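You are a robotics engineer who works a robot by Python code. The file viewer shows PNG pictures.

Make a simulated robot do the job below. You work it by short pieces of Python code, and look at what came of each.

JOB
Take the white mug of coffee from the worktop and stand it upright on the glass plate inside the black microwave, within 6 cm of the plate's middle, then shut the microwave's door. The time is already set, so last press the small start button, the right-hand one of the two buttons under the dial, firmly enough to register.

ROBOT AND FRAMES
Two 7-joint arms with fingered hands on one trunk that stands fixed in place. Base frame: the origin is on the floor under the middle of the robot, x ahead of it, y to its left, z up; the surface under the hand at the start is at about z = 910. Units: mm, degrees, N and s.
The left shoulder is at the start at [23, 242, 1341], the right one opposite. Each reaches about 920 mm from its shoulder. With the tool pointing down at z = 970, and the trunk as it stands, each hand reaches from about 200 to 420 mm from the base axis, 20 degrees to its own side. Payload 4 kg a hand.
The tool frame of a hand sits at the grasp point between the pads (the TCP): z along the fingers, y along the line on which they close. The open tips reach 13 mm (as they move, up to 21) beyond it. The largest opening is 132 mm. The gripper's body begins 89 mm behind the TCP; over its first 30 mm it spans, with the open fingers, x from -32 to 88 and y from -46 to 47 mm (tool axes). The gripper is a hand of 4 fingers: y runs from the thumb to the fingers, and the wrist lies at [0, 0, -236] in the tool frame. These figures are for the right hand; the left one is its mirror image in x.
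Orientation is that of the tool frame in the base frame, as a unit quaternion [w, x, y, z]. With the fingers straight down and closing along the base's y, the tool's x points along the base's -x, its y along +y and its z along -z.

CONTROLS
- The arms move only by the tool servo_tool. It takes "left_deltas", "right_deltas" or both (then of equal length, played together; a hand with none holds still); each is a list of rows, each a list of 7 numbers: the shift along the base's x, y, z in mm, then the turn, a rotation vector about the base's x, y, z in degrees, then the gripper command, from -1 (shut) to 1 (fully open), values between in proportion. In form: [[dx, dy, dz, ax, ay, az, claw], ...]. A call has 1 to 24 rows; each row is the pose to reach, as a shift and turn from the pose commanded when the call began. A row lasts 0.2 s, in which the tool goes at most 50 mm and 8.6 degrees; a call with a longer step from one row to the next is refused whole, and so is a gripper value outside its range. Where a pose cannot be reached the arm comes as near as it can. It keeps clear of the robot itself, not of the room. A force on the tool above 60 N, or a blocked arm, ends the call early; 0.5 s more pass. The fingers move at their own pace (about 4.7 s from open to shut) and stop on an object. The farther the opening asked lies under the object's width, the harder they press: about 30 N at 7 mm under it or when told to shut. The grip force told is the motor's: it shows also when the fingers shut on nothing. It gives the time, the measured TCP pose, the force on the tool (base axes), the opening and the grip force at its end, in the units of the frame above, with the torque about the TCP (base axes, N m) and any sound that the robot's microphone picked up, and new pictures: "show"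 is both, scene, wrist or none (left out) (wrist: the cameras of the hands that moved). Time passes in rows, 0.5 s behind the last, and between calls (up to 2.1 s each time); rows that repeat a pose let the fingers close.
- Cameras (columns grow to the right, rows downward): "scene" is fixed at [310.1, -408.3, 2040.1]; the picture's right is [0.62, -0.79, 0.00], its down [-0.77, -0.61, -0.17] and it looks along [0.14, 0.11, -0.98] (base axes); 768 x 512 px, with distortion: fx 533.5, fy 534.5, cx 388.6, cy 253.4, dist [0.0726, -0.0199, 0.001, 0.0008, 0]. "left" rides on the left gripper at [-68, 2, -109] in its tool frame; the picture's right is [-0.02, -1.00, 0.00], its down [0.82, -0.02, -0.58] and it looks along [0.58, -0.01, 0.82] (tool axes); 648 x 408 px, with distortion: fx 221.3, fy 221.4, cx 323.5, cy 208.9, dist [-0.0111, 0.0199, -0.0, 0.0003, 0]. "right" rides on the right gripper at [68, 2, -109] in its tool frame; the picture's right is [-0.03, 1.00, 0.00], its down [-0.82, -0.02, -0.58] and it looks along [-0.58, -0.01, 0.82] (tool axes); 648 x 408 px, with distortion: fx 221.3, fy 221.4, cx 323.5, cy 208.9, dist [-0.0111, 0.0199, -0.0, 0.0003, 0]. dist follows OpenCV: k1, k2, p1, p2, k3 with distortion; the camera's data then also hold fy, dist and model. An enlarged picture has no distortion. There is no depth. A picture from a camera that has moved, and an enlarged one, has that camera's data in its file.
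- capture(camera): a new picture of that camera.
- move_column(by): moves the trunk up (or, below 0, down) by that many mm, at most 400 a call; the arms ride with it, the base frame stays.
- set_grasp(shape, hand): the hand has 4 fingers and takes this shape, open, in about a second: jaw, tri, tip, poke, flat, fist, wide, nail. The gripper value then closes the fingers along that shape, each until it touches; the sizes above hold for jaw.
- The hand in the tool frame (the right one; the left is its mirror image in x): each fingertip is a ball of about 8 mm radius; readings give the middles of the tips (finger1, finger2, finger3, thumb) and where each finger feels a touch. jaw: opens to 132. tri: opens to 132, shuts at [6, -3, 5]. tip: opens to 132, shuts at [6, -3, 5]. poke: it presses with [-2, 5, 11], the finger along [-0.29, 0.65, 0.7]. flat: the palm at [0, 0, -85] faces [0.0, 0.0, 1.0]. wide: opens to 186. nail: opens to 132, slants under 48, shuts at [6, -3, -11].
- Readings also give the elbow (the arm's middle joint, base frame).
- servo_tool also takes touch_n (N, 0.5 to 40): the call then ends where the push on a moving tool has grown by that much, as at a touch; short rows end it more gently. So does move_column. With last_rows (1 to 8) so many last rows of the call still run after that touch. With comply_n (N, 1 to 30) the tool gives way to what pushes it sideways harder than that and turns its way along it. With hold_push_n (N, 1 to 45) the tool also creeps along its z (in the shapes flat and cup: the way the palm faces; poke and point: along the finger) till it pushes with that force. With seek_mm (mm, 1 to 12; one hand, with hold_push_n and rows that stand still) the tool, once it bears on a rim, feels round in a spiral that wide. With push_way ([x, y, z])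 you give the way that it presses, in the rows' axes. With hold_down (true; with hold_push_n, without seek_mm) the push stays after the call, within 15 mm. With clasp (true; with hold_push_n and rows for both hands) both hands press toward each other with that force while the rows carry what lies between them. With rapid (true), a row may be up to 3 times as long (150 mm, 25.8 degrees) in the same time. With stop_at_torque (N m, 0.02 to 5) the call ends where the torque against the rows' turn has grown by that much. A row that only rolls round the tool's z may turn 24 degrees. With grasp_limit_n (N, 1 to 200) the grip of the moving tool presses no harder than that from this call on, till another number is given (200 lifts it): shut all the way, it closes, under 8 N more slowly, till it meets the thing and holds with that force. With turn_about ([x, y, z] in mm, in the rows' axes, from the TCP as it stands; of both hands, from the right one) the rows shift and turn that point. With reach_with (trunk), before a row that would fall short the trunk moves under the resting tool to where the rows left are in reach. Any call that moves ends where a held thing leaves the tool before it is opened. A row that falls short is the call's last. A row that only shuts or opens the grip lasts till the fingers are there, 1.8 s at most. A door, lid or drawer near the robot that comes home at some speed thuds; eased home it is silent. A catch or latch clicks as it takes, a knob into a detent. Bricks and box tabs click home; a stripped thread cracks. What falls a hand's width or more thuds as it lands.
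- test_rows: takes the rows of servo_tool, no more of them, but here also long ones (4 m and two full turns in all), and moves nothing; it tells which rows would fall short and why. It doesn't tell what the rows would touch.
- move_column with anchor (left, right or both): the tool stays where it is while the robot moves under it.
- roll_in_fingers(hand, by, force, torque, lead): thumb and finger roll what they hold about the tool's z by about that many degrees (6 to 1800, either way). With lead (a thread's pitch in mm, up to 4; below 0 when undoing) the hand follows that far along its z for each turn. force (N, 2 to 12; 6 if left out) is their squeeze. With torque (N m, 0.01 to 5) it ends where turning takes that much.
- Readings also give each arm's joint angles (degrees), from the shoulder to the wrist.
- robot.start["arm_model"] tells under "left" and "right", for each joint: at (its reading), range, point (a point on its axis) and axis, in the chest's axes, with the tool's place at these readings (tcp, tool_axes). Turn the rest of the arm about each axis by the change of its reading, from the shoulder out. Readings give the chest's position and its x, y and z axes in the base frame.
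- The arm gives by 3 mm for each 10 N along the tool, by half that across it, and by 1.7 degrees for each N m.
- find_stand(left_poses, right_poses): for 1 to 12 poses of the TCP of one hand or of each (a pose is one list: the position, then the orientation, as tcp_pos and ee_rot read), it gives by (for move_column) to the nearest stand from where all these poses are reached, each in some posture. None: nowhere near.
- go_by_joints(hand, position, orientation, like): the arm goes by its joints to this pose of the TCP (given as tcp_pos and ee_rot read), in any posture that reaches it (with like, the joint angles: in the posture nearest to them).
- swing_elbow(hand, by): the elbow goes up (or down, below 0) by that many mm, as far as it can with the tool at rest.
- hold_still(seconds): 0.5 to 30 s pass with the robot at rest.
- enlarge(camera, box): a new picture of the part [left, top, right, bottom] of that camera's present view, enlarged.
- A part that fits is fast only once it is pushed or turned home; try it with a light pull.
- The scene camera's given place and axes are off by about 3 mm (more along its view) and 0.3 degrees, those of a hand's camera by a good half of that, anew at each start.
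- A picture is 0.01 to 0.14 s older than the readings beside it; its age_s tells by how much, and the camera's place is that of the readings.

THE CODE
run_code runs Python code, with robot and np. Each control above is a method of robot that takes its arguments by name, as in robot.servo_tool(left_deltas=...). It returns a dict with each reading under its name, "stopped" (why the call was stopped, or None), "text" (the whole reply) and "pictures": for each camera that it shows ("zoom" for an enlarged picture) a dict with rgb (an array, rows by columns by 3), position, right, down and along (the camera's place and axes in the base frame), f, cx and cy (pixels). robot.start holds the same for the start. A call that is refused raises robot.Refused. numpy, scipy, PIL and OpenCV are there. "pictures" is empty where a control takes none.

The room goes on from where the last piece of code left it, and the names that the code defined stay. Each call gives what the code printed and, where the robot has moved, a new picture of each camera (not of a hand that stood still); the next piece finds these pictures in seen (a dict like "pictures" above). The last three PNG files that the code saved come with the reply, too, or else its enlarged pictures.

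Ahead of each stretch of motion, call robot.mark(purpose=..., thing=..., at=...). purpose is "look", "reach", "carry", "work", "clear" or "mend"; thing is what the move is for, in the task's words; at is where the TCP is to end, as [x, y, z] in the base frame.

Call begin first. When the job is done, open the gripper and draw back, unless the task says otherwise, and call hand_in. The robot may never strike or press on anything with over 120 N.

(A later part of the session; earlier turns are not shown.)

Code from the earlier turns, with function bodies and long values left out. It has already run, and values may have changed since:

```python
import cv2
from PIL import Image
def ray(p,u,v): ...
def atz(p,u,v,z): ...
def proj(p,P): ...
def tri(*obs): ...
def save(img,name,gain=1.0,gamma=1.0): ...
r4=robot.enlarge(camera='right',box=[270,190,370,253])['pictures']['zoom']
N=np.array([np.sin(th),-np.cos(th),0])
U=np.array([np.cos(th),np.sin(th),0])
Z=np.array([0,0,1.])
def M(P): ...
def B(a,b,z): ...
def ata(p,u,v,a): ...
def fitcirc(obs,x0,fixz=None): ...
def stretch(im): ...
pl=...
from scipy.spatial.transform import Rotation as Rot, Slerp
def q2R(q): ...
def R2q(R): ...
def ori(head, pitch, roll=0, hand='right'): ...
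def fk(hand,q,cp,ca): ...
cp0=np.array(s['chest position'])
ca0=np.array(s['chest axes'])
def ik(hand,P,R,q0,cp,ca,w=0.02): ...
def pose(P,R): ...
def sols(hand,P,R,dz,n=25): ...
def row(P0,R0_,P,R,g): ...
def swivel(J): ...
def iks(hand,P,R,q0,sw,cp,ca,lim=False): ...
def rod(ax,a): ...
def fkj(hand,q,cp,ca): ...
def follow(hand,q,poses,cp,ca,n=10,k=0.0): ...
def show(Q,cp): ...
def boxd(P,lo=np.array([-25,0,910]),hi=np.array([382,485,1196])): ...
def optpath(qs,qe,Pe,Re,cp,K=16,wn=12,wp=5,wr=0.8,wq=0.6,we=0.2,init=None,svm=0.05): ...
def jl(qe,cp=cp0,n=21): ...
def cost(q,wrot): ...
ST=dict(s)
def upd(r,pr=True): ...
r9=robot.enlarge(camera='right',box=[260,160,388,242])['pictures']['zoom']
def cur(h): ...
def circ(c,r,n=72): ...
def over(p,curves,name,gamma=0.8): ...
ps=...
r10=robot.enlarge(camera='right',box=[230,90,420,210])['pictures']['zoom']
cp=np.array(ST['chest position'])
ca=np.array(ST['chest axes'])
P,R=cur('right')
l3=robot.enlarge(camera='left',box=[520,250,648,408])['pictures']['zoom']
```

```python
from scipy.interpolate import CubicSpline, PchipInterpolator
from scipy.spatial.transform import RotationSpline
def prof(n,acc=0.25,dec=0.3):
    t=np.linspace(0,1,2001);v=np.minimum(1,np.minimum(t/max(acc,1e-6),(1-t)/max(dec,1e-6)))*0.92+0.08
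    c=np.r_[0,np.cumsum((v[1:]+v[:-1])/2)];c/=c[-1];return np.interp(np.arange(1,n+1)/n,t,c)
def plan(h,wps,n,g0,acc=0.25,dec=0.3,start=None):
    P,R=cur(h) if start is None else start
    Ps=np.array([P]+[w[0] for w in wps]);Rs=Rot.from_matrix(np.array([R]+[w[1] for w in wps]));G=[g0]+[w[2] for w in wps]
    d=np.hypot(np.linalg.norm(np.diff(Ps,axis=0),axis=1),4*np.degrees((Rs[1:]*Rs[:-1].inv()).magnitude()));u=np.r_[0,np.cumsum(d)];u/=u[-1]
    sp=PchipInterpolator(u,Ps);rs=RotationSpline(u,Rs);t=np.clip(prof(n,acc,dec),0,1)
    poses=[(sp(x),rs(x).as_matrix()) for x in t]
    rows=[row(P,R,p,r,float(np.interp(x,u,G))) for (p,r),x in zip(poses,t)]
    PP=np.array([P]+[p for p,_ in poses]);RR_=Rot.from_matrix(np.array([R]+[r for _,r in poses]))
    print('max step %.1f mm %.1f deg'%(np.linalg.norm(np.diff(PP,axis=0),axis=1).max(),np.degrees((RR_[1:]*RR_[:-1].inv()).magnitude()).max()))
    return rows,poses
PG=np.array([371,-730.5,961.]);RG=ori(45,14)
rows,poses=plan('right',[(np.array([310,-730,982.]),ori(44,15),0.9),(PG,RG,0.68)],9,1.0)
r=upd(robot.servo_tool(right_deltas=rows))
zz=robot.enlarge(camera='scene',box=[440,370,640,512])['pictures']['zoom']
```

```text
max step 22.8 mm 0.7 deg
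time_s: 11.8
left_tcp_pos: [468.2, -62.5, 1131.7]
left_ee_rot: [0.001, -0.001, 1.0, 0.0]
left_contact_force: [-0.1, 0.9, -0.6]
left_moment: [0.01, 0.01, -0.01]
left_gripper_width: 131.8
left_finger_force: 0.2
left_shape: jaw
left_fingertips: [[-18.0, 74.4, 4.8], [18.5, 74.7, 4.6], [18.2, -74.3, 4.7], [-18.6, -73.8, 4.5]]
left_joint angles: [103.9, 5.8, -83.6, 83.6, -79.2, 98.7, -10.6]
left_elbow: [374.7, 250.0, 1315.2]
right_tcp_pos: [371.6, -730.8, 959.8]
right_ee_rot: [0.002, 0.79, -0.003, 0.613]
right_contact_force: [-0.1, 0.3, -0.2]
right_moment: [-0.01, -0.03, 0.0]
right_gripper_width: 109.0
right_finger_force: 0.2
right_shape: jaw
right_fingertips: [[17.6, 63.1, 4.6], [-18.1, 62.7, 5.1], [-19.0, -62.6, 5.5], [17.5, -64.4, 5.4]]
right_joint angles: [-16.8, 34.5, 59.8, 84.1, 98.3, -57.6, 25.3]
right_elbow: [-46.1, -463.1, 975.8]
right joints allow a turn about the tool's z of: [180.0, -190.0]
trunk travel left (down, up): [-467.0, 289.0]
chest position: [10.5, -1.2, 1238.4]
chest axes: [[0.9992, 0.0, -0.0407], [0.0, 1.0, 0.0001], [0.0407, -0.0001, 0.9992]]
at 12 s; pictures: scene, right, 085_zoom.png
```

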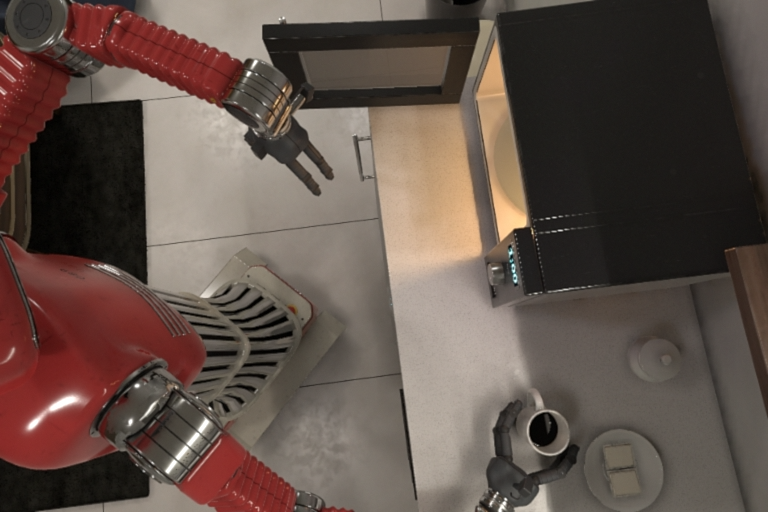

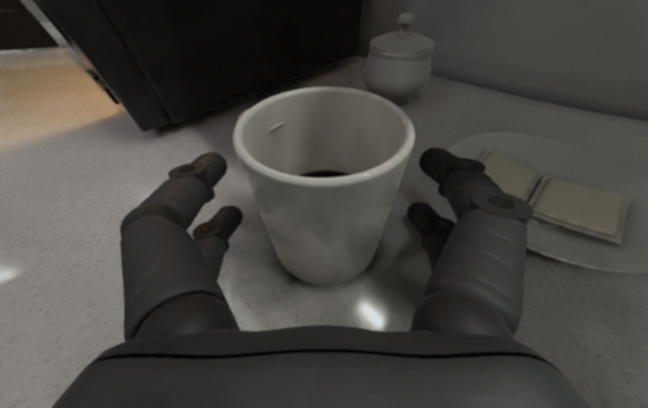

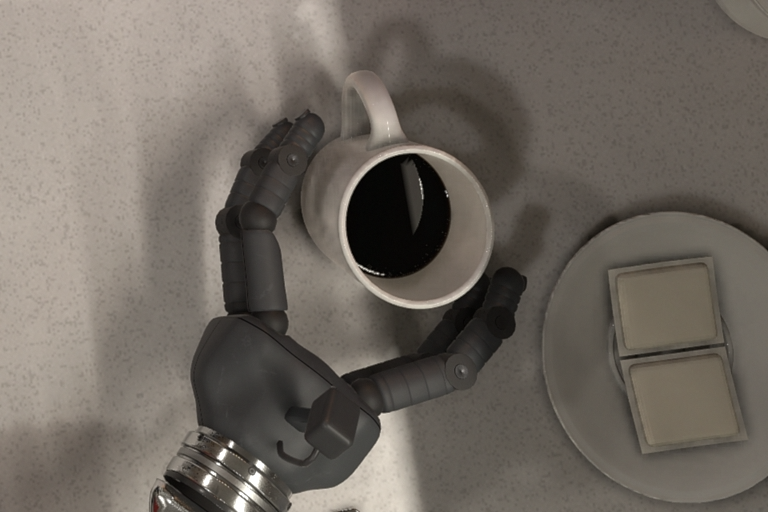

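```python
r=upd(robot.servo_tool(right_deltas=[[0,0,0,0,0,0,-1]]),False)
def brief(r,h='right'):
    for l in r['text'].split('\n'):
        if not l.startswith(('left' if h=='right' else 'right')) and not l.startswith(('trunk','chest axes')): print(l)
    print('stopped:',r['stopped'])
brief(r)
zz=robot.enlarge(camera='scene',box=[440,370,640,512])['pictures']['zoom']
```

```text
time_s: 14.1
right_tcp_pos: [371.5, -730.4, 961.0]
right_ee_rot: [0.002, 0.79, -0.003, 0.613]
right_contact_force: [-0.5, -0.9, -0.2]
right_mean force: [0.05, -0.43, -0.02]
right_moment: [-0.05, 0.03, -0.05]
right_gripper_width: 68.5
right_finger_force: 30.0
right_shape: jaw
right_fingertips: [[18.6, 43.8, 5.1], [-17.4, 43.4, 5.0], [-18.0, -41.6, 4.8], [18.6, -42.0, 5.1]]
right_touch: [[18.8, 38.5, 5.1], [-17.9, 37.7, 4.9], [-18.4, -36.9, 5.2], [18.4, -38.2, 5.6]]
right_joint angles: [-16.9, 34.4, 59.8, 84.4, 98.1, -57.5, 25.6]
right_elbow: [-47.9, -465.6, 973.4]
right joints allow a turn about the tool's z of: [180.0, -190.0]
chest position: [11.1, -0.2, 1239.7]
stopped: None
at 14 s; pictures: scene, right, 088_zoom.png
```

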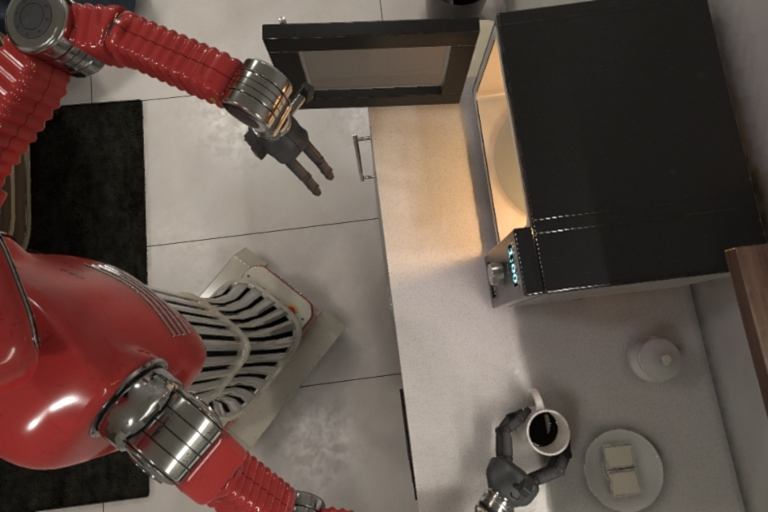

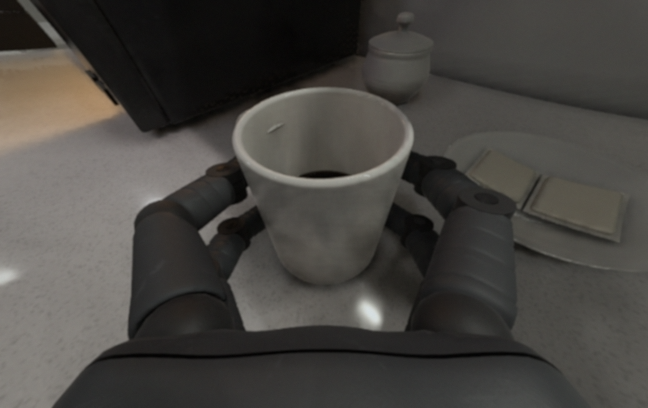

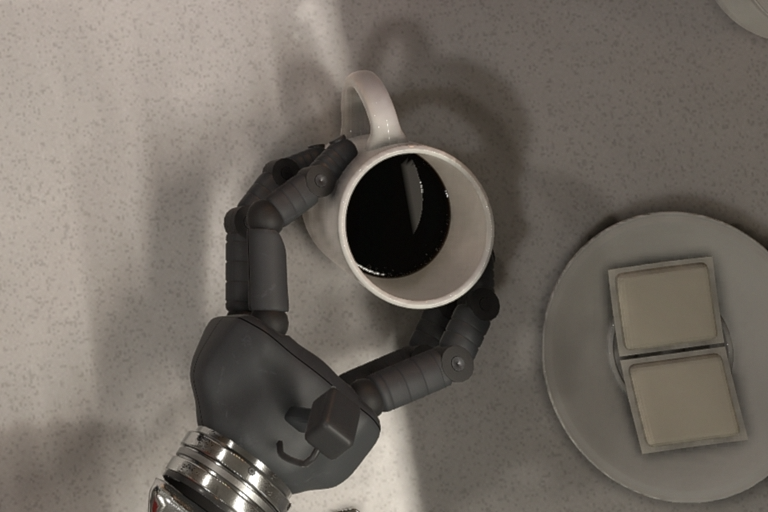

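```python
robot.mark(purpose='carry',thing='white mug of coffee',at=[float(v) for v in B(180,288,1011)])
P,R=cur('right');print(M(P))
wps=[(B(40,-241,995),ori(45,14),-1),(B(-25,-200,1024),ori(44,14),-1),(B(-100,-70,1030),ori(41,14),-1),(B(-112,80,1030),ori(35,14),-1),(B(-45,215,1030),ori(25,14),-1)]
rows,poses=plan('right',wps,24,-1,acc=0.3,dec=0.25)
t=robot.test_rows(right_deltas=rows)['text'];print(t)
if t.startswith('every'):
    r=upd(robot.servo_tool(right_deltas=rows),False);brief(r)
```

```text
[  46.7 -240.5  961. ]
max step 33.8 mm 2.0 deg
every row is in reach
right fingertips at the last pose, as now bent (base frame): [[622.0, -388.0, 1046.0], [614.0, -384.0, 1011.0], [643.0, -304.0, 1011.0], [651.0, -307.0, 1046.0]]
time_s: 20.0
right_tcp_pos: [627.9, -345.3, 1029.2]
right_ee_rot: [0.103, 0.775, -0.136, 0.609]
right_contact_force: [-0.1, 0.9, -4.8]
right_moment: [0.02, 0.05, 0.01]
right_gripper_width: 68.2
right_finger_force: 30.1
right_shape: jaw
right_fingertips: [[18.6, 43.8, 5.1], [-17.4, 43.4, 5.0], [-18.0, -41.6, 4.8], [18.6, -42.0, 5.1]]
right_touch: [[18.8, 38.9, 5.3], [-17.7, 38.4, 5.6], [-18.2, -37.1, 5.3], [17.6, -38.0, 4.8]]
right_joint angles: [16.4, -8.4, 10.3, 116.7, -17.2, -52.2, 93.3]
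right_elbow: [144.4, -196.1, 909.0]
right joints allow a turn about the tool's z of: [0.0, -360.0]
chest position: [12.0, -0.3, 1239.4]
stopped: None
at 20 s; pictures: scene, right
```

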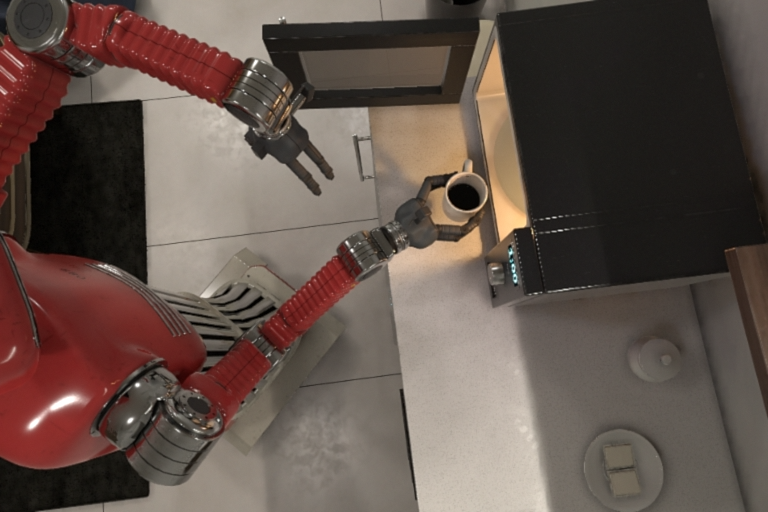

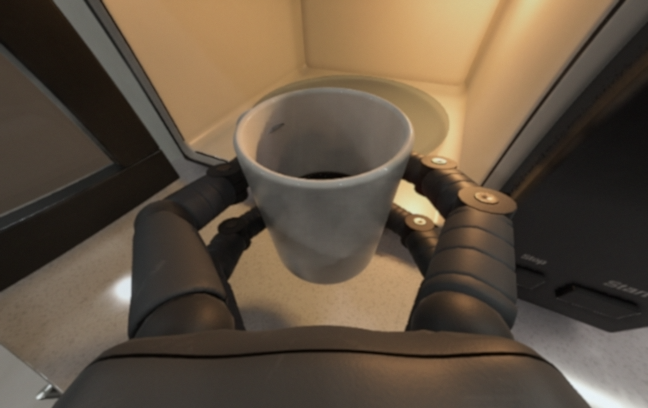

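```python
R3=seen['right']
r11=robot.enlarge(camera='right',box=[230,40,490,204])['pictures']['zoom']
r12=robot.enlarge(camera='right',box=[490,235,648,340])['pictures']['zoom']
over(r11,[circ(B(189.7,289.6,963.4),148,40)],'a.png',1.0)
save(r12['rgb'],'b.png',2.5,0.7)
z11=robot.enlarge(camera='scene',box=[240,0,400,120])['pictures']['zoom'];save(z11['rgb'],'c.png',1,.7)
```

```text
at 20 s; pictures: a.png, b.png, c.png
```

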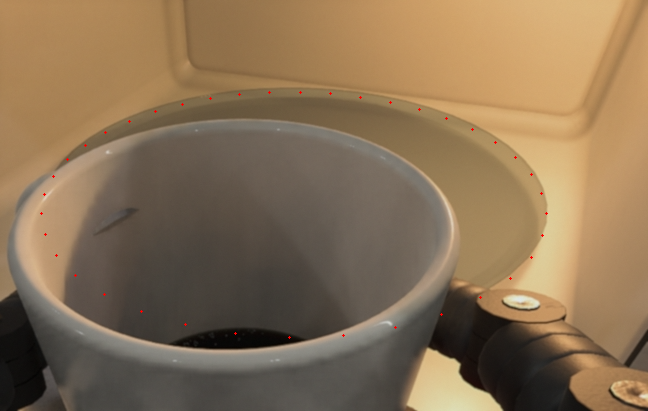

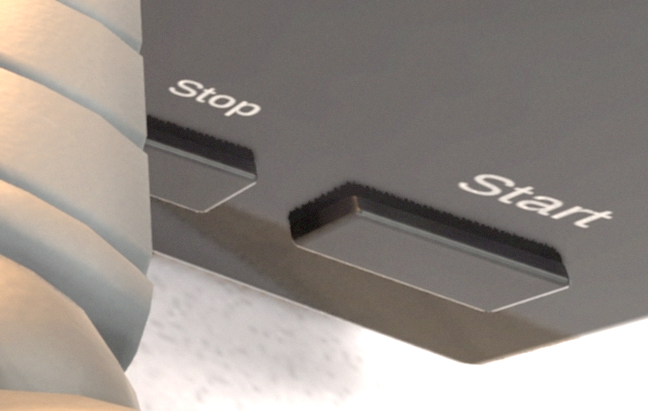

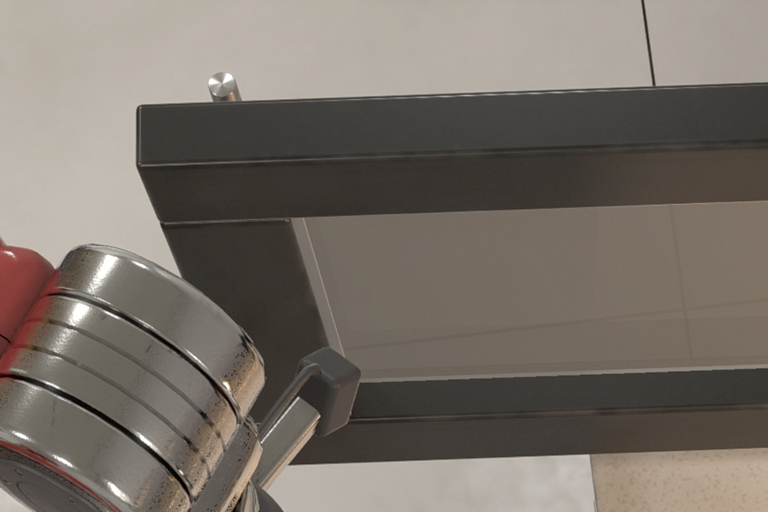

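```python
pl2=pl+[(r11,75,150),(r11,130,116),(r11,210,93),(r11,300,87),(r11,400,98),(r11,480,124),(r11,530,163),(r11,547,210),(r11,532,260)]
x,e=fitcirc(pl2,[850,-450,960,140]);print('plate',x,e,M(x[:3]));PLATE=x
for a_,b_ in [((219,115),(490,311)),((283,161),(296,246)),((279,188),(357,209)),((214,143),(569,286)),((179,55),(478,365))]:
    X,e=tri((r4,*a_),(r12,*b_));print(M(X),e)
hd=18;c=M(PLATE[:3]);ta,tb=c[0]-4*np.cos(np.radians(hd)),c[1]-4*np.sin(np.radians(hd))
robot.mark(purpose='carry',thing='white mug of coffee',at=[float(v) for v in B(ta,tb,1013)])
rows,poses=plan('right',[(B(60,252,1033),ori(20,14),-1),(B(150,279,1032),ori(18.5,14),-1),(B(ta,tb,1026),ori(hd,14),-1)],14,-1,acc=0.3,dec=0.4)
t=robot.test_rows(right_deltas=rows)['text'];print(t)
if t.startswith('every') and abs(c[2]-964)<4:
    r=upd(robot.servo_tool(right_deltas=rows),False);brief(r)
    if r['stopped'] is None and abs(r['right_contact_force'][2]+4.8)<2:
        r=upd(robot.servo_tool(right_deltas=[[0,0,-2.5*i,0,0,0,-1] for i in range(1,11)],touch_n=3),False);brief(r)
```

```text
plate [ 841.5 -456.4  968.9  145.8] 3.3817592232236677 [185.3 285.6 968.9]
[ -2.8  18.5 949.1] [1.5, 1.5]
[ -3.5  47.9 949.5] [1.5, 1.5]
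[ -2.2  47.8 964.3] [1.7, 1.7]
[ -2.3  18.6 964. ] [0.7, 0.7]
[  1.8   1.  923.9] [1.5, 1.5]
max step 25.4 mm 1.3 deg
every row is in reach
right fingertips at the last pose, as now bent (base frame): [[826.0, -496.0, 1043.0], [819.0, -491.0, 1008.0], [858.0, -416.0, 1008.0], [866.0, -420.0, 1043.0]]
at 20 s; pictures: scene
```

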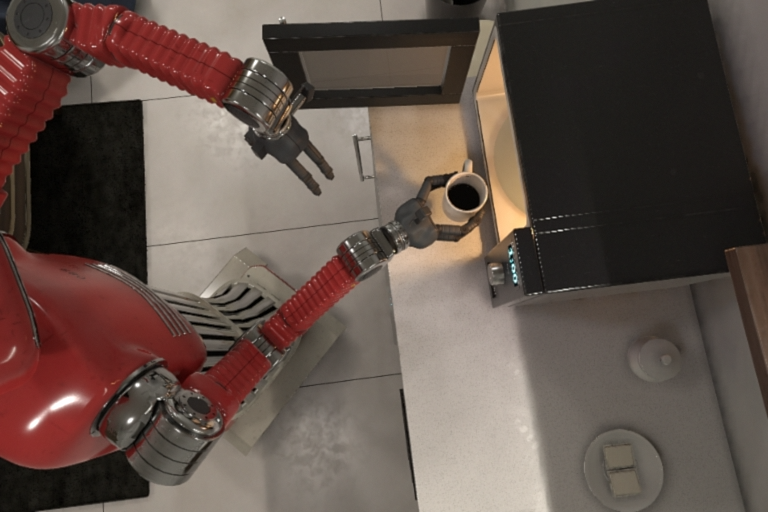

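```python
ta,tb=184,287
robot.mark(purpose='carry',thing='white mug of coffee',at=[float(v) for v in B(ta,tb,1015)])
rows,poses=plan('right',[(B(50,249,1036),ori(20.5,14),-1),(B(150,279,1035),ori(18.5,14),-1),(B(ta,tb,1030),ori(hd,14),-1)],14,-1,acc=0.3,dec=0.4)
r=upd(robot.servo_tool(right_deltas=rows),False);brief(r)
if r['stopped'] is None and abs(r['right_contact_force'][2]+4.8)<2:
    r=upd(robot.servo_tool(right_deltas=[[0,0,-2.5*i,0,0,0,-1] for i in range(1,12)],touch_n=3),False);brief(r)
```

```text
max step 25.6 mm 1.2 deg
time_s: 23.9
right_tcp_pos: [841.5, -452.4, 1030.6]
right_ee_rot: [0.144, 0.769, -0.182, 0.596]
right_contact_force: [0.1, 0.3, -5.1]
right_moment: [-0.01, 0.03, 0.01]
right_gripper_width: 68.2
right_finger_force: 30.3
right_shape: jaw
right_fingertips: [[18.6, 43.8, 5.1], [-17.4, 43.4, 5.0], [-18.0, -41.6, 4.8], [18.6, -42.0, 5.1]]
right_touch: [[18.6, 39.1, 5.0], [-18.0, 37.6, 4.6], [-18.5, -37.3, 5.3], [18.0, -37.5, 5.2]]
right_joint angles: [53.7, 0.8, 20.5, 54.6, -34.4, -29.6, 108.3]
right_elbow: [326.1, -258.3, 1042.9]
right joints allow a turn about the tool's z of: [260.0, -360.0]
chest position: [12.4, -0.4, 1239.9]
stopped: None
time_s: 26.4
right_tcp_pos: [842.0, -452.9, 1011.6]
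right_ee_rot: [0.147, 0.767, -0.185, 0.597]
right_contact_force: [0.2, -0.4, -1.4]
right_moment: [0.06, 0.04, 0.02]
right_gripper_width: 68.2
right_finger_force: 29.7
right_shape: jaw
right_fingertips: [[18.6, 43.8, 5.1], [-17.4, 43.4, 5.0], [-18.0, -41.6, 4.8], [18.6, -42.0, 5.1]]
right_touch: [[18.7, 39.0, 5.0], [-17.8, 37.9, 4.9], [-17.3, -37.6, 4.6], [19.5, -37.8, 5.1]]
right_joint angles: [53.3, 0.6, 21.8, 52.3, -37.5, -26.7, 110.8]
right_elbow: [322.4, -256.0, 1038.9]
right joints allow a turn about the tool's z of: [260.0, -360.0]
chest position: [12.1, -0.3, 1239.9]
stopped in row 10 (right hand): the force on the tool changed by as much as was asked; the commanded pose now lies on the row's line, as far along as the tool got
stopped: stopped in row 10 (right hand): the force on the tool changed by as much as was asked; the commanded pose now lies on the row's line, as far along as the tool got
at 26 s; pictures: scene, right
```

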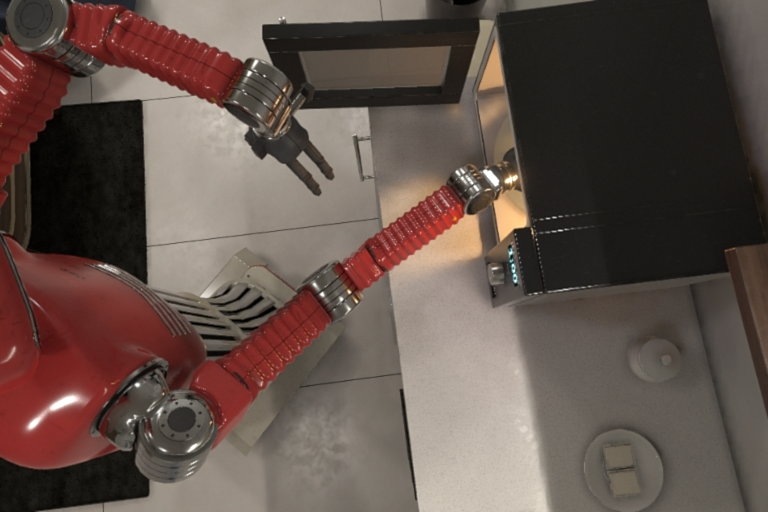

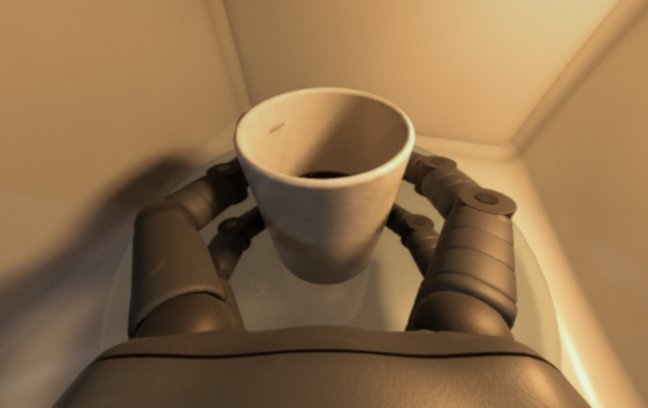

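```python
PW=B(-95,35,1000)
robot.mark(purpose='clear',thing='white mug of coffee',at=[float(v) for v in PW])
r=upd(robot.servo_tool(right_deltas=[[0,0,0,0,0,0,0.75]]),False);brief(r)
p=robot.capture(camera='right')['pictures']['right']
P,R=cur('right');mc=P+4*(np.cos(np.radians(18))*N+np.sin(np.radians(18))*U)
over(p,[circ([mc[0],mc[1],1050.5],40,36),circ(PLATE[:3],PLATE[3],60)],'a.png',1.0)
```

```text
time_s: 28.4
right_tcp_pos: [841.7, -452.7, 1011.6]
right_ee_rot: [0.147, 0.767, -0.184, 0.597]
right_contact_force: [0.5, -0.1, -0.2]
right_mean force: [0.02, 0.02, -0.52]
right_moment: [-0.02, -0.04, -0.03]
right_gripper_width: 115.5
right_finger_force: 0.2
right_shape: jaw
right_fingertips: [[17.9, 65.3, 4.9], [-17.6, 65.7, 5.3], [-17.7, -66.0, 5.3], [17.9, -65.8, 4.9]]
right_joint angles: [53.3, 0.5, 21.8, 52.3, -37.7, -26.6, 110.9]
right_elbow: [322.4, -256.0, 1038.9]
right joints allow a turn about the tool's z of: [260.0, -360.0]
chest position: [11.8, -0.1, 1239.9]
stopped: None
at 28 s; pictures: scene, right, a.png
```

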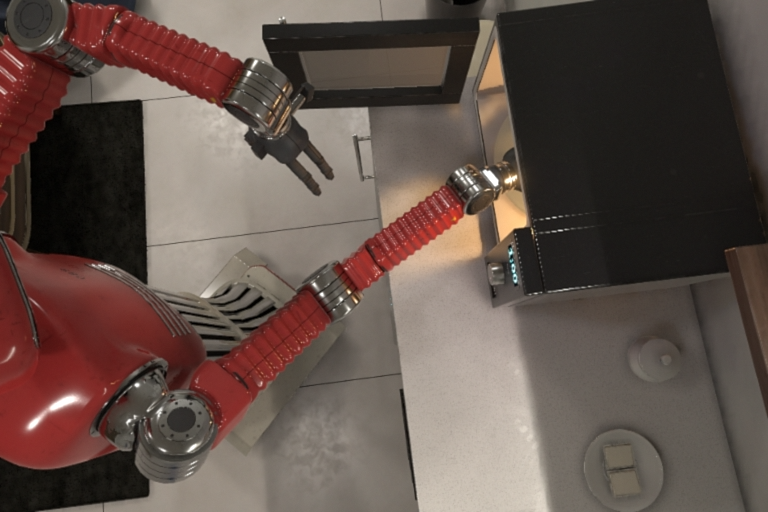

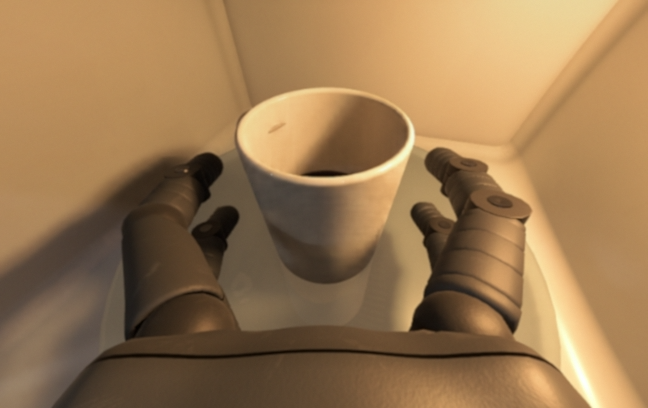

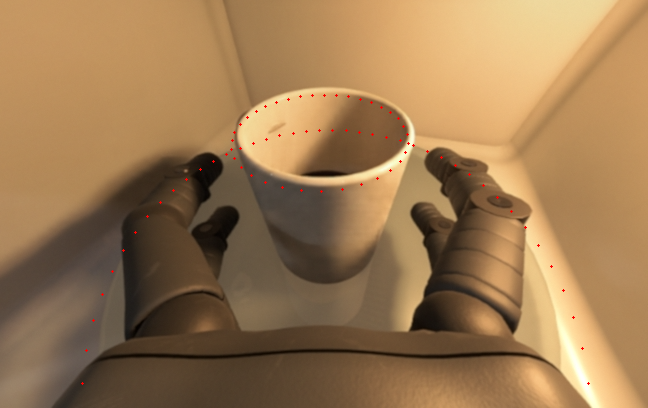

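```python
cp=np.array(ST['chest position']);ca=np.array(ST['chest axes'])
PW=B(-95,15,1000)
wps=[(B(100,260,1018),ori(18,14),0.75),(B(-45,213,1022),ori(19,14),0.75),(B(-100,130,1016),ori(22,16),0.75),(PW,ori(25,17),0.75)]
rows,poses=plan('right',wps,17,0.75,acc=0.3,dec=0.25)
print([round(min(boxd(p+r@np.array([x,66,5]),np.array([-23,0,910]),np.array([382,118,1196])) for x in (-18,18))) for p,r in poses])
print(np.round(follow('right',ST['right_joint angles'],poses,cp,ca,3)[-1]))
t=robot.test_rows(right_deltas=rows)['text'];print(t)
robot.mark(purpose='clear',thing='white mug of coffee',at=[float(v) for v in PW])
if t.startswith('every'):
    r=upd(robot.servo_tool(right_deltas=rows),False);brief(r)
```

```text
max step 38.2 mm 1.4 deg
[106, 101, 95, 87, 77, 69, 62, 51, 33, 16, 32, 45, 50, 47, 46, 50, 54]
[-10.   3.  27. 139.  10. -55.  90.]
every row is in reach
right fingertips at the last pose, as now bent (base frame): [[439.0, -515.0, 1016.0], [429.0, -511.0, 981.0], [474.0, -387.0, 982.0], [484.0, -391.0, 1016.0]]
time_s: 32.9
right_tcp_pos: [452.4, -449.7, 999.5]
right_ee_rot: [0.106, 0.79, -0.142, 0.587]
right_contact_force: [-0.3, -0.2, -0.2]
right_moment: [-0.01, -0.06, 0.0]
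right_gripper_width: 115.6
right_finger_force: 0.1
right_shape: jaw
right_fingertips: [[17.9, 65.3, 4.9], [-17.6, 65.7, 5.3], [-17.7, -66.0, 5.3], [17.9, -65.8, 4.9]]
right_joint angles: [-12.6, 8.6, 24.3, 138.7, 6.8, -54.4, 98.8]
right_elbow: [-34.0, -307.8, 896.4]
right joints allow a turn about the tool's z of: [50.0, -360.0]
chest position: [11.4, -0.5, 1238.4]
stopped: None
at 33 s; pictures: scene, right
```

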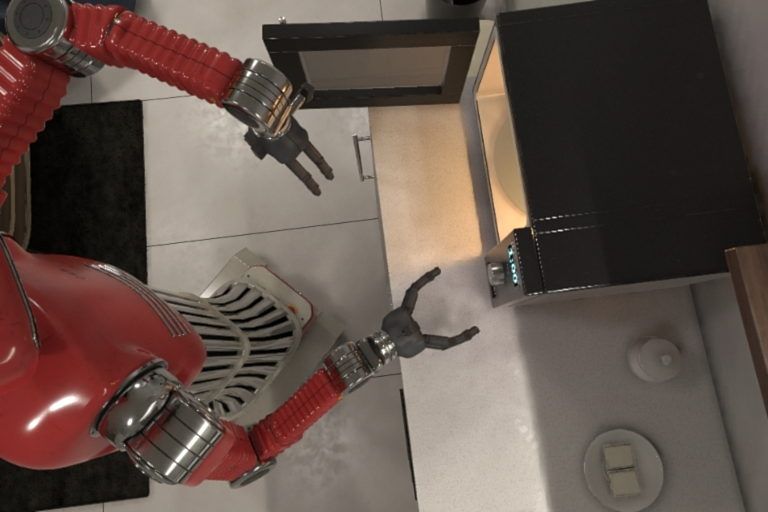

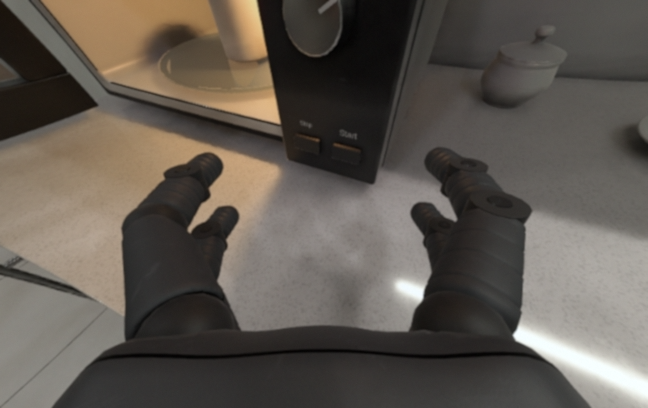

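```python
R4=seen['right']
r13=robot.enlarge(camera='right',box=[130,0,300,110])['pictures']['zoom']
over(r13,[circ([mc[0],mc[1],961],39,36),circ(B(189,290,964),147,60)],'a.png',1.0)
r14=robot.enlarge(camera='right',box=[275,110,400,190])['pictures']['zoom'];save(r14['rgb'],'b.png',2,.7)
print('door end',M(atz(z11,137,105,1196)),M(atz(z11,138,166,1196)),M(atz(z11,760,84,1196)),[M(atz(z11,221,84,z)) for z in (1150,1170)])
H=np.array([-1.,485.])
def doorframe(phi):
    f=np.radians(phi);return B(H[0],H[1],0),-np.sin(f)*N-np.cos(f)*U,-np.cos(f)*N+np.sin(f)*U
def handpts(g):
    w=(g+1)/2*66+8;pts=[]
    for sx in (-18,18):
        for sy in (-1,1):
            a=np.array([sx,sy*35,-89.]);k=np.array([sx,sy*(45+0.3*w),-42.]);t=np.array([sx,sy*w,5.])
            pts+=[np.r_[a+(k-a)*u,13] for u in (0,.33,.66,1)]+[np.r_[k+(t-k)*u,11-3*u] for u in (.25,.5,.75,1)]
    pts+=[[0,y,-115,35] for y in (-15,15)]+[[-68,0,-109,22],[0,0,-170,35],[0,0,-236,65]]
    return np.array(pts,float)
def doorclear(P,R,g,phi):
    hp=handpts(g);X=P+hp[:,:3]@R.T;o,e,n=doorframe(phi);L=np.stack([(X-o)@e,(X-o)@n,X[:,2]],1)
    d=np.linalg.norm(np.maximum(0,np.maximum([0,-28,922]-L,L-[375,0,1196])),axis=1)-hp[:,3]
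    dh=np.linalg.norm(np.maximum(0,np.maximum([336,0,950]-L,L-[353,37,1172])),axis=1)-hp[:,3]
    return round(d.min()),round(dh.min())
def pushpose(phi,off=0):
    u=np.clip(phi/94.6,0,1);R=ori(-3-29*u,10+32*u,-90+15*u,'left')
    o,e,n=doorframe(phi);tips=np.array([[x,y,5] for x in (-18,18) for y in (-8,8)])@R.T
    return o+(255-20*u)*e+(8-(tips@n).min()+off)*n+1177*Z,R
P,R=cur('left');print(M(P))
for ro in (-90,-75,-60,75): print(ro,np.degrees(Rot.from_matrix(ori(-32,42,ro,'left')@R.T).magnitude()))
Pp,Rp=pushpose(94.6,14);print(M(Pp))
sl=Slerp([0,1],Rot.from_matrix([R,Rp]))
wps=[(B(-320,385,1222),sl(.4).as_matrix(),0.1),(B(-265,490,1245),sl(.82).as_matrix(),-0.7),(B(-236,548,1215),sl(.98).as_matrix(),-1),(Pp,Rp,-1)]
rowsL,posesL=plan('left',wps,20,1.0,acc=0.2,dec=0.35)
for i,rw in enumerate(rowsL): rw[6]=max(-1,1-(i+1)*0.12)
print([doorclear(p,r,max(-1,1-i*0.2/4.7*2),94.6) for i,(p,r) in enumerate(posesL)])
phis=np.linspace(94.6,-1,10);pp=[pushpose(f) for f in phis]
print([doorclear(p,r,-1,f) for (p,r),f in zip(pp,phis)])
allp=posesL[1::2]+pp
for q in follow('left',ST['left_joint angles'],allp,cp,ca,4):
    J=fkj('left',q,cp,ca)[2];print(np.round(q),M(J[3]),M(J[5]))
print(robot.test_rows(left_deltas=[row(P,R,p,r,-1) for p,r in allp])['text'])
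```

```text
door end [-374.5  512.4 1196. ] [-376.2  485.9 1196. ] [-127.   492.1 1196. ] [array([-346.8,  548.9, 1150. ]), array([-344.1,  535.3, 1170. ])]
[-357.3  299.6 1132.1]
-90 49.58794275956329
-75 48.01622416096118
-60 50.749540144871496
75 154.52005974856803
[-231.9  545.6 1177. ]
max step 28.7 mm 3.9 deg
[(112, 143), (106, 137), (96, 129), (84, 117), (71, 103), (58, 91), (44, 78), (30, 65), (15, 55), (9, 51), (10, 50), (9, 47), (8, 50), (18, 46), (33, 46), (28, 44), (16, 40), (7, 38), (6, 35), (7, 34)]
[(-2, 26), (-1, 30), (0, 35), (0, 41), (0, 46), (0, 49), (0, 52), (0, 54), (0, 55), (0, 55)]
[104.   7. -82.  83. -79.  98. -12.] [-647.2  461.2 1318.3] [-362.   312.5 1382.1]
[105.  10. -79.  81. -79.  97. -16.] [-661.7  471.8 1325.2] [-371.4  346.4 1411.8]
[105.  13. -76.  77. -79.  95. -23.] [-676.6  482.7 1327.6] [-381.2  393.2 1438.1]
[104.  15. -73.  73. -79.  91. -29.] [-687.9  492.8 1320.6] [-389.   443.4 1446.1]
[102.  16. -70.  66. -78.  87. -38.] [-692.1  498.3 1310.1] [-392.7  498.2 1443.8]
[100.  16. -67.  56. -76.  84. -48.] [-687.3  497.4 1300. ] [-392.8  553.8 1432.6]
[ 99.  12. -64.  40. -74.  82. -61.] [-667.3  484.3 1293.4] [-386.9  611.4 1406.3]
[ 98.   8. -63.  28. -73.  81. -71.] [-649.8  470.9 1288. ] [-382.7  639.7 1375.5]
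[ 95.  10. -63.  32. -73.  79. -70.] [-656.1  478.9 1269.3] [-382.   640.  1349.5]
[ 93.  10. -63.  34. -73.  77. -70.] [-658.5  481.7 1259.5] [-380.8  638.8 1335.1]
[ 92.  13. -63.  41. -74.  76. -66.] [-669.1  490.5 1251.8] [-381.9  624.8 1335.1]
[ 87.  20. -64.  63. -77.  66. -49.] [-708.8  516.  1224.7] [-402.2  576.5 1323.8]
[ 85.  23. -66.  77. -82.  57. -35.] [-725.4  523.8 1211.7] [-413.2  525.5 1311.9]
[ 85.  23. -69.  86. -90.  49. -20.] [-725.   523.1 1206.2] [-414.6  473.5 1299.5]
[  84.   20.  -72.   90. -102.   43.   -3.] [-709.7  514.6 1202.9] [-406.4  422.4 1286.5]
[  83.   15.  -73.   91. -116.   41.   12.] [-682.4  496.4 1194.2] [-388.7  374.  1273.2]
[  81.    8.  -72.   87. -130.   40.   23.] [-648.9  467.1 1178.7] [-362.3  330.1 1259.5]
[  78.   -0.  -71.   80. -142.   39.   31.] [-615.3  427.9 1163.9] [-328.1  292.3 1245.4]
[  76.  -10.  -69.   69. -151.   35.   35.] [-584.1  380.6 1156.7] [-287.6  262.1 1231.1]
[  77.  -20.  -66.   52. -158.   28.   38.] [-556.7  326.7 1164.5] [-244.5  242.  1218. ]
every row is in reach
left fingertips at the last pose, as now bent (base frame): [[670.0, -338.0, 1105.0], [643.0, -363.0, 1105.0], [660.0, -382.0, 1250.0], [687.0, -358.0, 1250.0]]
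at 33 s; pictures: scene, a.png, b.png
```

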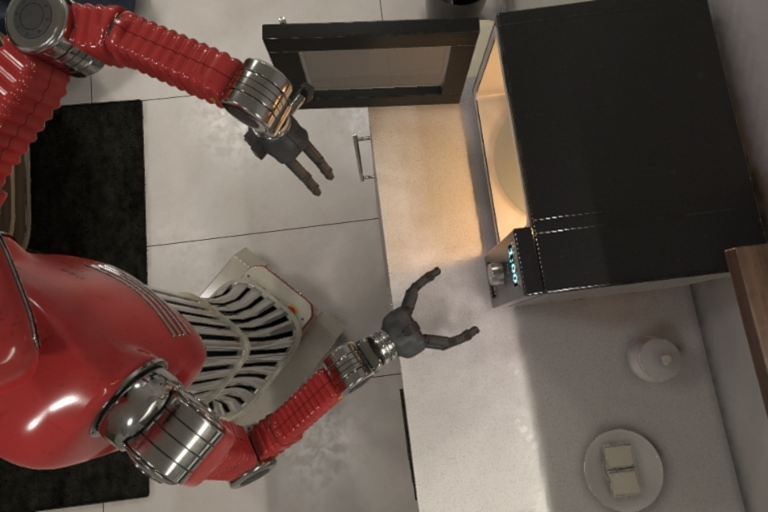

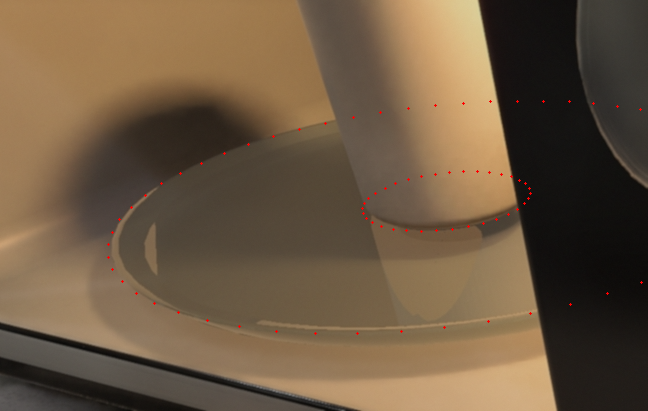

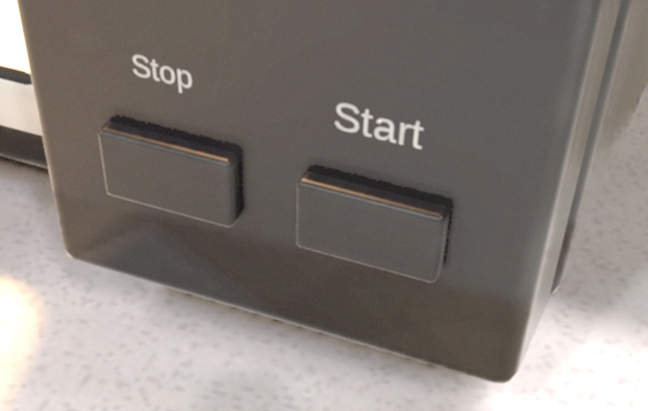

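```python
def pushpose(phi,off=0):
    u=np.clip(phi/94.6,0,1);R=ori(-3-29*u,16+24*u,-90+8*u,'left')
    o,e,n=doorframe(phi);tips=np.array([[x,y,5] for x in (-18,18) for y in (-8,8)])@R.T
    return o+(260-12*u)*e+(8-(tips@n).min()+off)*n+1177*Z,R
P,R=cur('left');Pp,Rp=pushpose(94.6,16);print(M(Pp))
sl=Slerp([0,1],Rot.from_matrix([R,Rp]))
wps=[(B(-328,380,1230),sl(.35).as_matrix(),0.1),(B(-280,490,1260),sl(.78).as_matrix(),-0.7),(B(-251,549,1220),sl(.97).as_matrix(),-1),(Pp,Rp,-1)]
rowsL,posesL=plan('left',wps,21,1.0,acc=0.25,dec=0.3)
for i,rw in enumerate(rowsL): rw[6]=max(-1,1-(i+1)*0.12)
cl=[doorclear(p,r,max(-1,1-i*0.2/4.7*2),94.6) for i,(p,r) in enumerate(posesL)];print(cl)
print([round(q[3]) for q in follow('left',ST['left_joint angles'],posesL,cp,ca,2)])
t=robot.test_rows(left_deltas=rowsL)['text'];print(t)
if t.startswith('every') and min(c[0] for c in cl[:15])>=15 and min(min(c) for c in cl)>=7:
    robot.mark(purpose='reach',thing="microwave's door",at=[float(v) for v in Pp])
    r=upd(robot.servo_tool(left_deltas=rowsL),False);brief(r,'left')
    zz=robot.enlarge(camera='scene',box=[200,0,480,160])['pictures']['zoom']
```

```text
[-244.7  548.9 1177. ]
max step 28.3 mm 4.0 deg
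[(113, 143), (109, 139), (102, 134), (93, 127), (83, 116), (72, 105), (60, 94), (48, 83), (35, 71), (25, 62), (24, 58), (26, 60), (26, 57), (23, 57), (21, 50), (28, 41), (32, 33), (20, 27), (12, 24), (11, 24), (12, 23)]
[84, 83, 83, 82, 80, 78, 76, 74, 71, 68, 65, 61, 56, 51, 44, 39, 38, 39, 40, 40, 41]
every row is in reach
left fingertips at the last pose, as now bent (base frame): [[741.0, 81.0, 1121.0], [705.0, 76.0, 1117.0], [706.0, -21.0, 1229.0], [742.0, -16.0, 1233.0]]
time_s: 38.2
left_tcp_pos: [721.7, 35.2, 1180.0]
left_ee_rot: [0.077, -0.037, 0.906, -0.414]
left_contact_force: [-0.1, -0.5, -0.6]
left_moment: [0.03, -0.02, -0.01]
left_gripper_width: 0.4
left_finger_force: 2.7
left_shape: jaw
left_fingertips: [[-17.7, 6.7, 5.0], [18.0, 6.6, 5.4], [18.8, -6.1, 5.1], [-17.7, -5.1, 5.0]]
left_joint angles: [91.4, 14.6, -61.8, 40.8, -72.5, 76.5, -61.5]
left_elbow: [380.3, 305.6, 1247.0]
left joints allow a turn about the tool's z of: [110.0, -240.0]
chest position: [11.5, -0.5, 1238.4]
stopped: None
at 38 s; pictures: scene, left, 113_zoom.png
```

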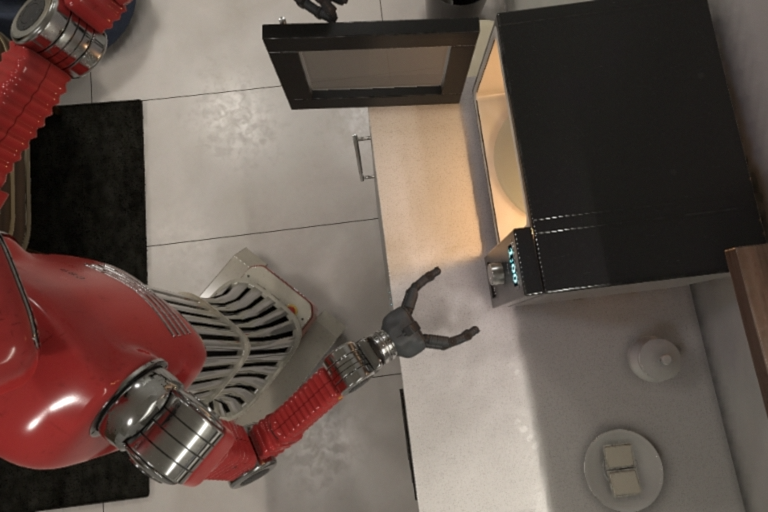

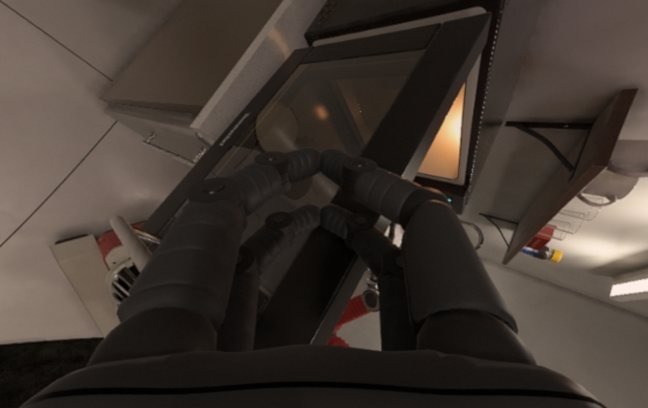

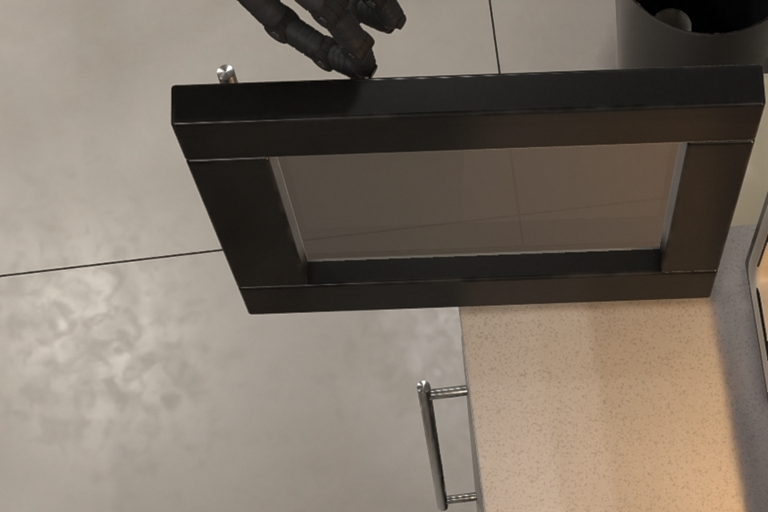

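```python
def pp_(f,off=0): p,r=pushpose(f,off);return p-2*Z,r
wps=[(*pp_(f),-1) for f in np.linspace(88,4,10)]
rows,poses=plan('left',wps,24,-1,acc=0.25,dec=0.4)
t=robot.test_rows(left_deltas=rows)['text'];print(t)
if t.startswith('every'):
    robot.mark(purpose='work',thing="microwave's door",at=[float(v) for v in pp_(0)[0]])
    r=upd(robot.servo_tool(left_deltas=rows),False);brief(r,'left');print(M(r['left_tcp_pos']),M(poses[-1][0]))
    zz=robot.enlarge(camera='scene',box=[380,0,620,310])['pictures']['zoom']
```

```text
max step 25.7 mm 2.5 deg
every row is in reach
left fingertips at the last pose, as now bent (base frame): [[661.0, -334.0, 1165.0], [634.0, -358.0, 1166.0], [637.0, -361.0, 1178.0], [664.0, -337.0, 1178.0]]
time_s: 43.5
left_tcp_pos: [646.7, -344.7, 1173.4]
left_ee_rot: [0.207, -0.278, 0.755, -0.556]
left_contact_force: [0.2, 0.6, 0.0]
left_moment: [-0.03, -0.06, 0.01]
left_gripper_width: 0.4
left_finger_force: 25.2
left_shape: jaw
left_fingertips: [[-18.1, 5.4, 4.3], [18.5, 4.9, 3.2], [17.2, -4.1, 2.9], [-18.2, -2.7, 3.2]]
left_joint angles: [81.1, -15.9, -70.9, 57.6, -145.6, 35.5, 34.9]
left_elbow: [359.5, 120.5, 1185.9]
left joints allow a turn about the tool's z of: [130.0, -40.0]
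chest position: [11.4, -0.7, 1240.5]
stopped: None
[ -31.4  226.8 1173.4] [ -34.3  227.2 1175. ]
at 44 s; pictures: scene, left, 117_zoom.png
```

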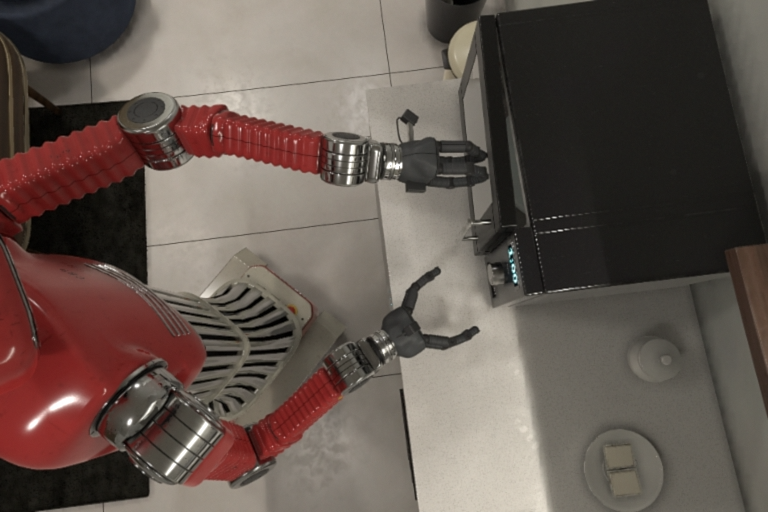

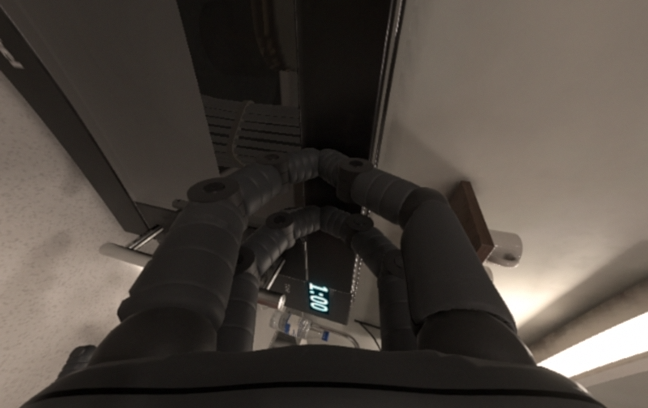

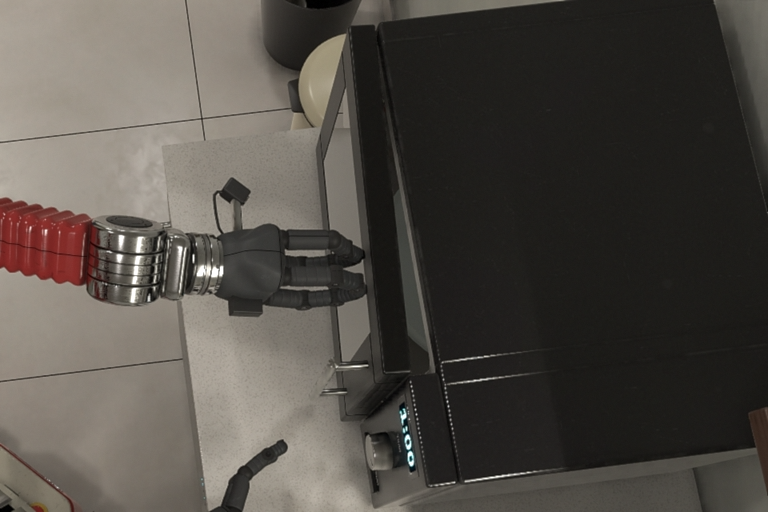

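```python
ds=[4,8,12,15,18,20,22,24,26,28,30]
rows=[[float(v) for v in d*N]+[0,0,0,-1] for d in ds]
r=upd(robot.servo_tool(left_deltas=rows,touch_n=20),False);brief(r,'left');print(M(r['left_tcp_pos']))
zz=robot.enlarge(camera='scene',box=[440,160,600,310])['pictures']['zoom'];save(zz['rgb'],'a.png',1,.6)
```

```text
time_s: 46.8
left_tcp_pos: [659.9, -357.4, 1176.0]
left_ee_rot: [0.212, -0.286, 0.751, -0.556]
left_contact_force: [-6.2, 6.7, 1.8]
left_moment: [0.07, -0.01, 0.19]
left_gripper_width: 0.4
left_finger_force: 30.2
left_shape: jaw
left_fingertips: [[-17.6, 6.1, 5.9], [17.6, 3.7, 4.0], [18.4, -5.0, 4.0], [-17.1, -3.2, 1.6]]
left_joint angles: [91.7, -18.6, -87.5, 48.8, -136.7, 26.5, 47.0]
left_elbow: [357.6, 101.1, 1237.5]
left joints allow a turn about the tool's z of: [50.0, -50.0]
chest position: [10.0, 1.3, 1239.1]
stopped in row 11 (left hand): the force on the tool changed by as much as was asked; the commanded pose now lies on the row's line, as far along as the tool got
stopped: stopped in row 11 (left hand): the force on the tool changed by as much as was asked; the commanded pose now lies on the row's line, as far along as the tool got
[ -13.1  227.2 1176. ]
at 47 s; pictures: scene, left, a.png
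```

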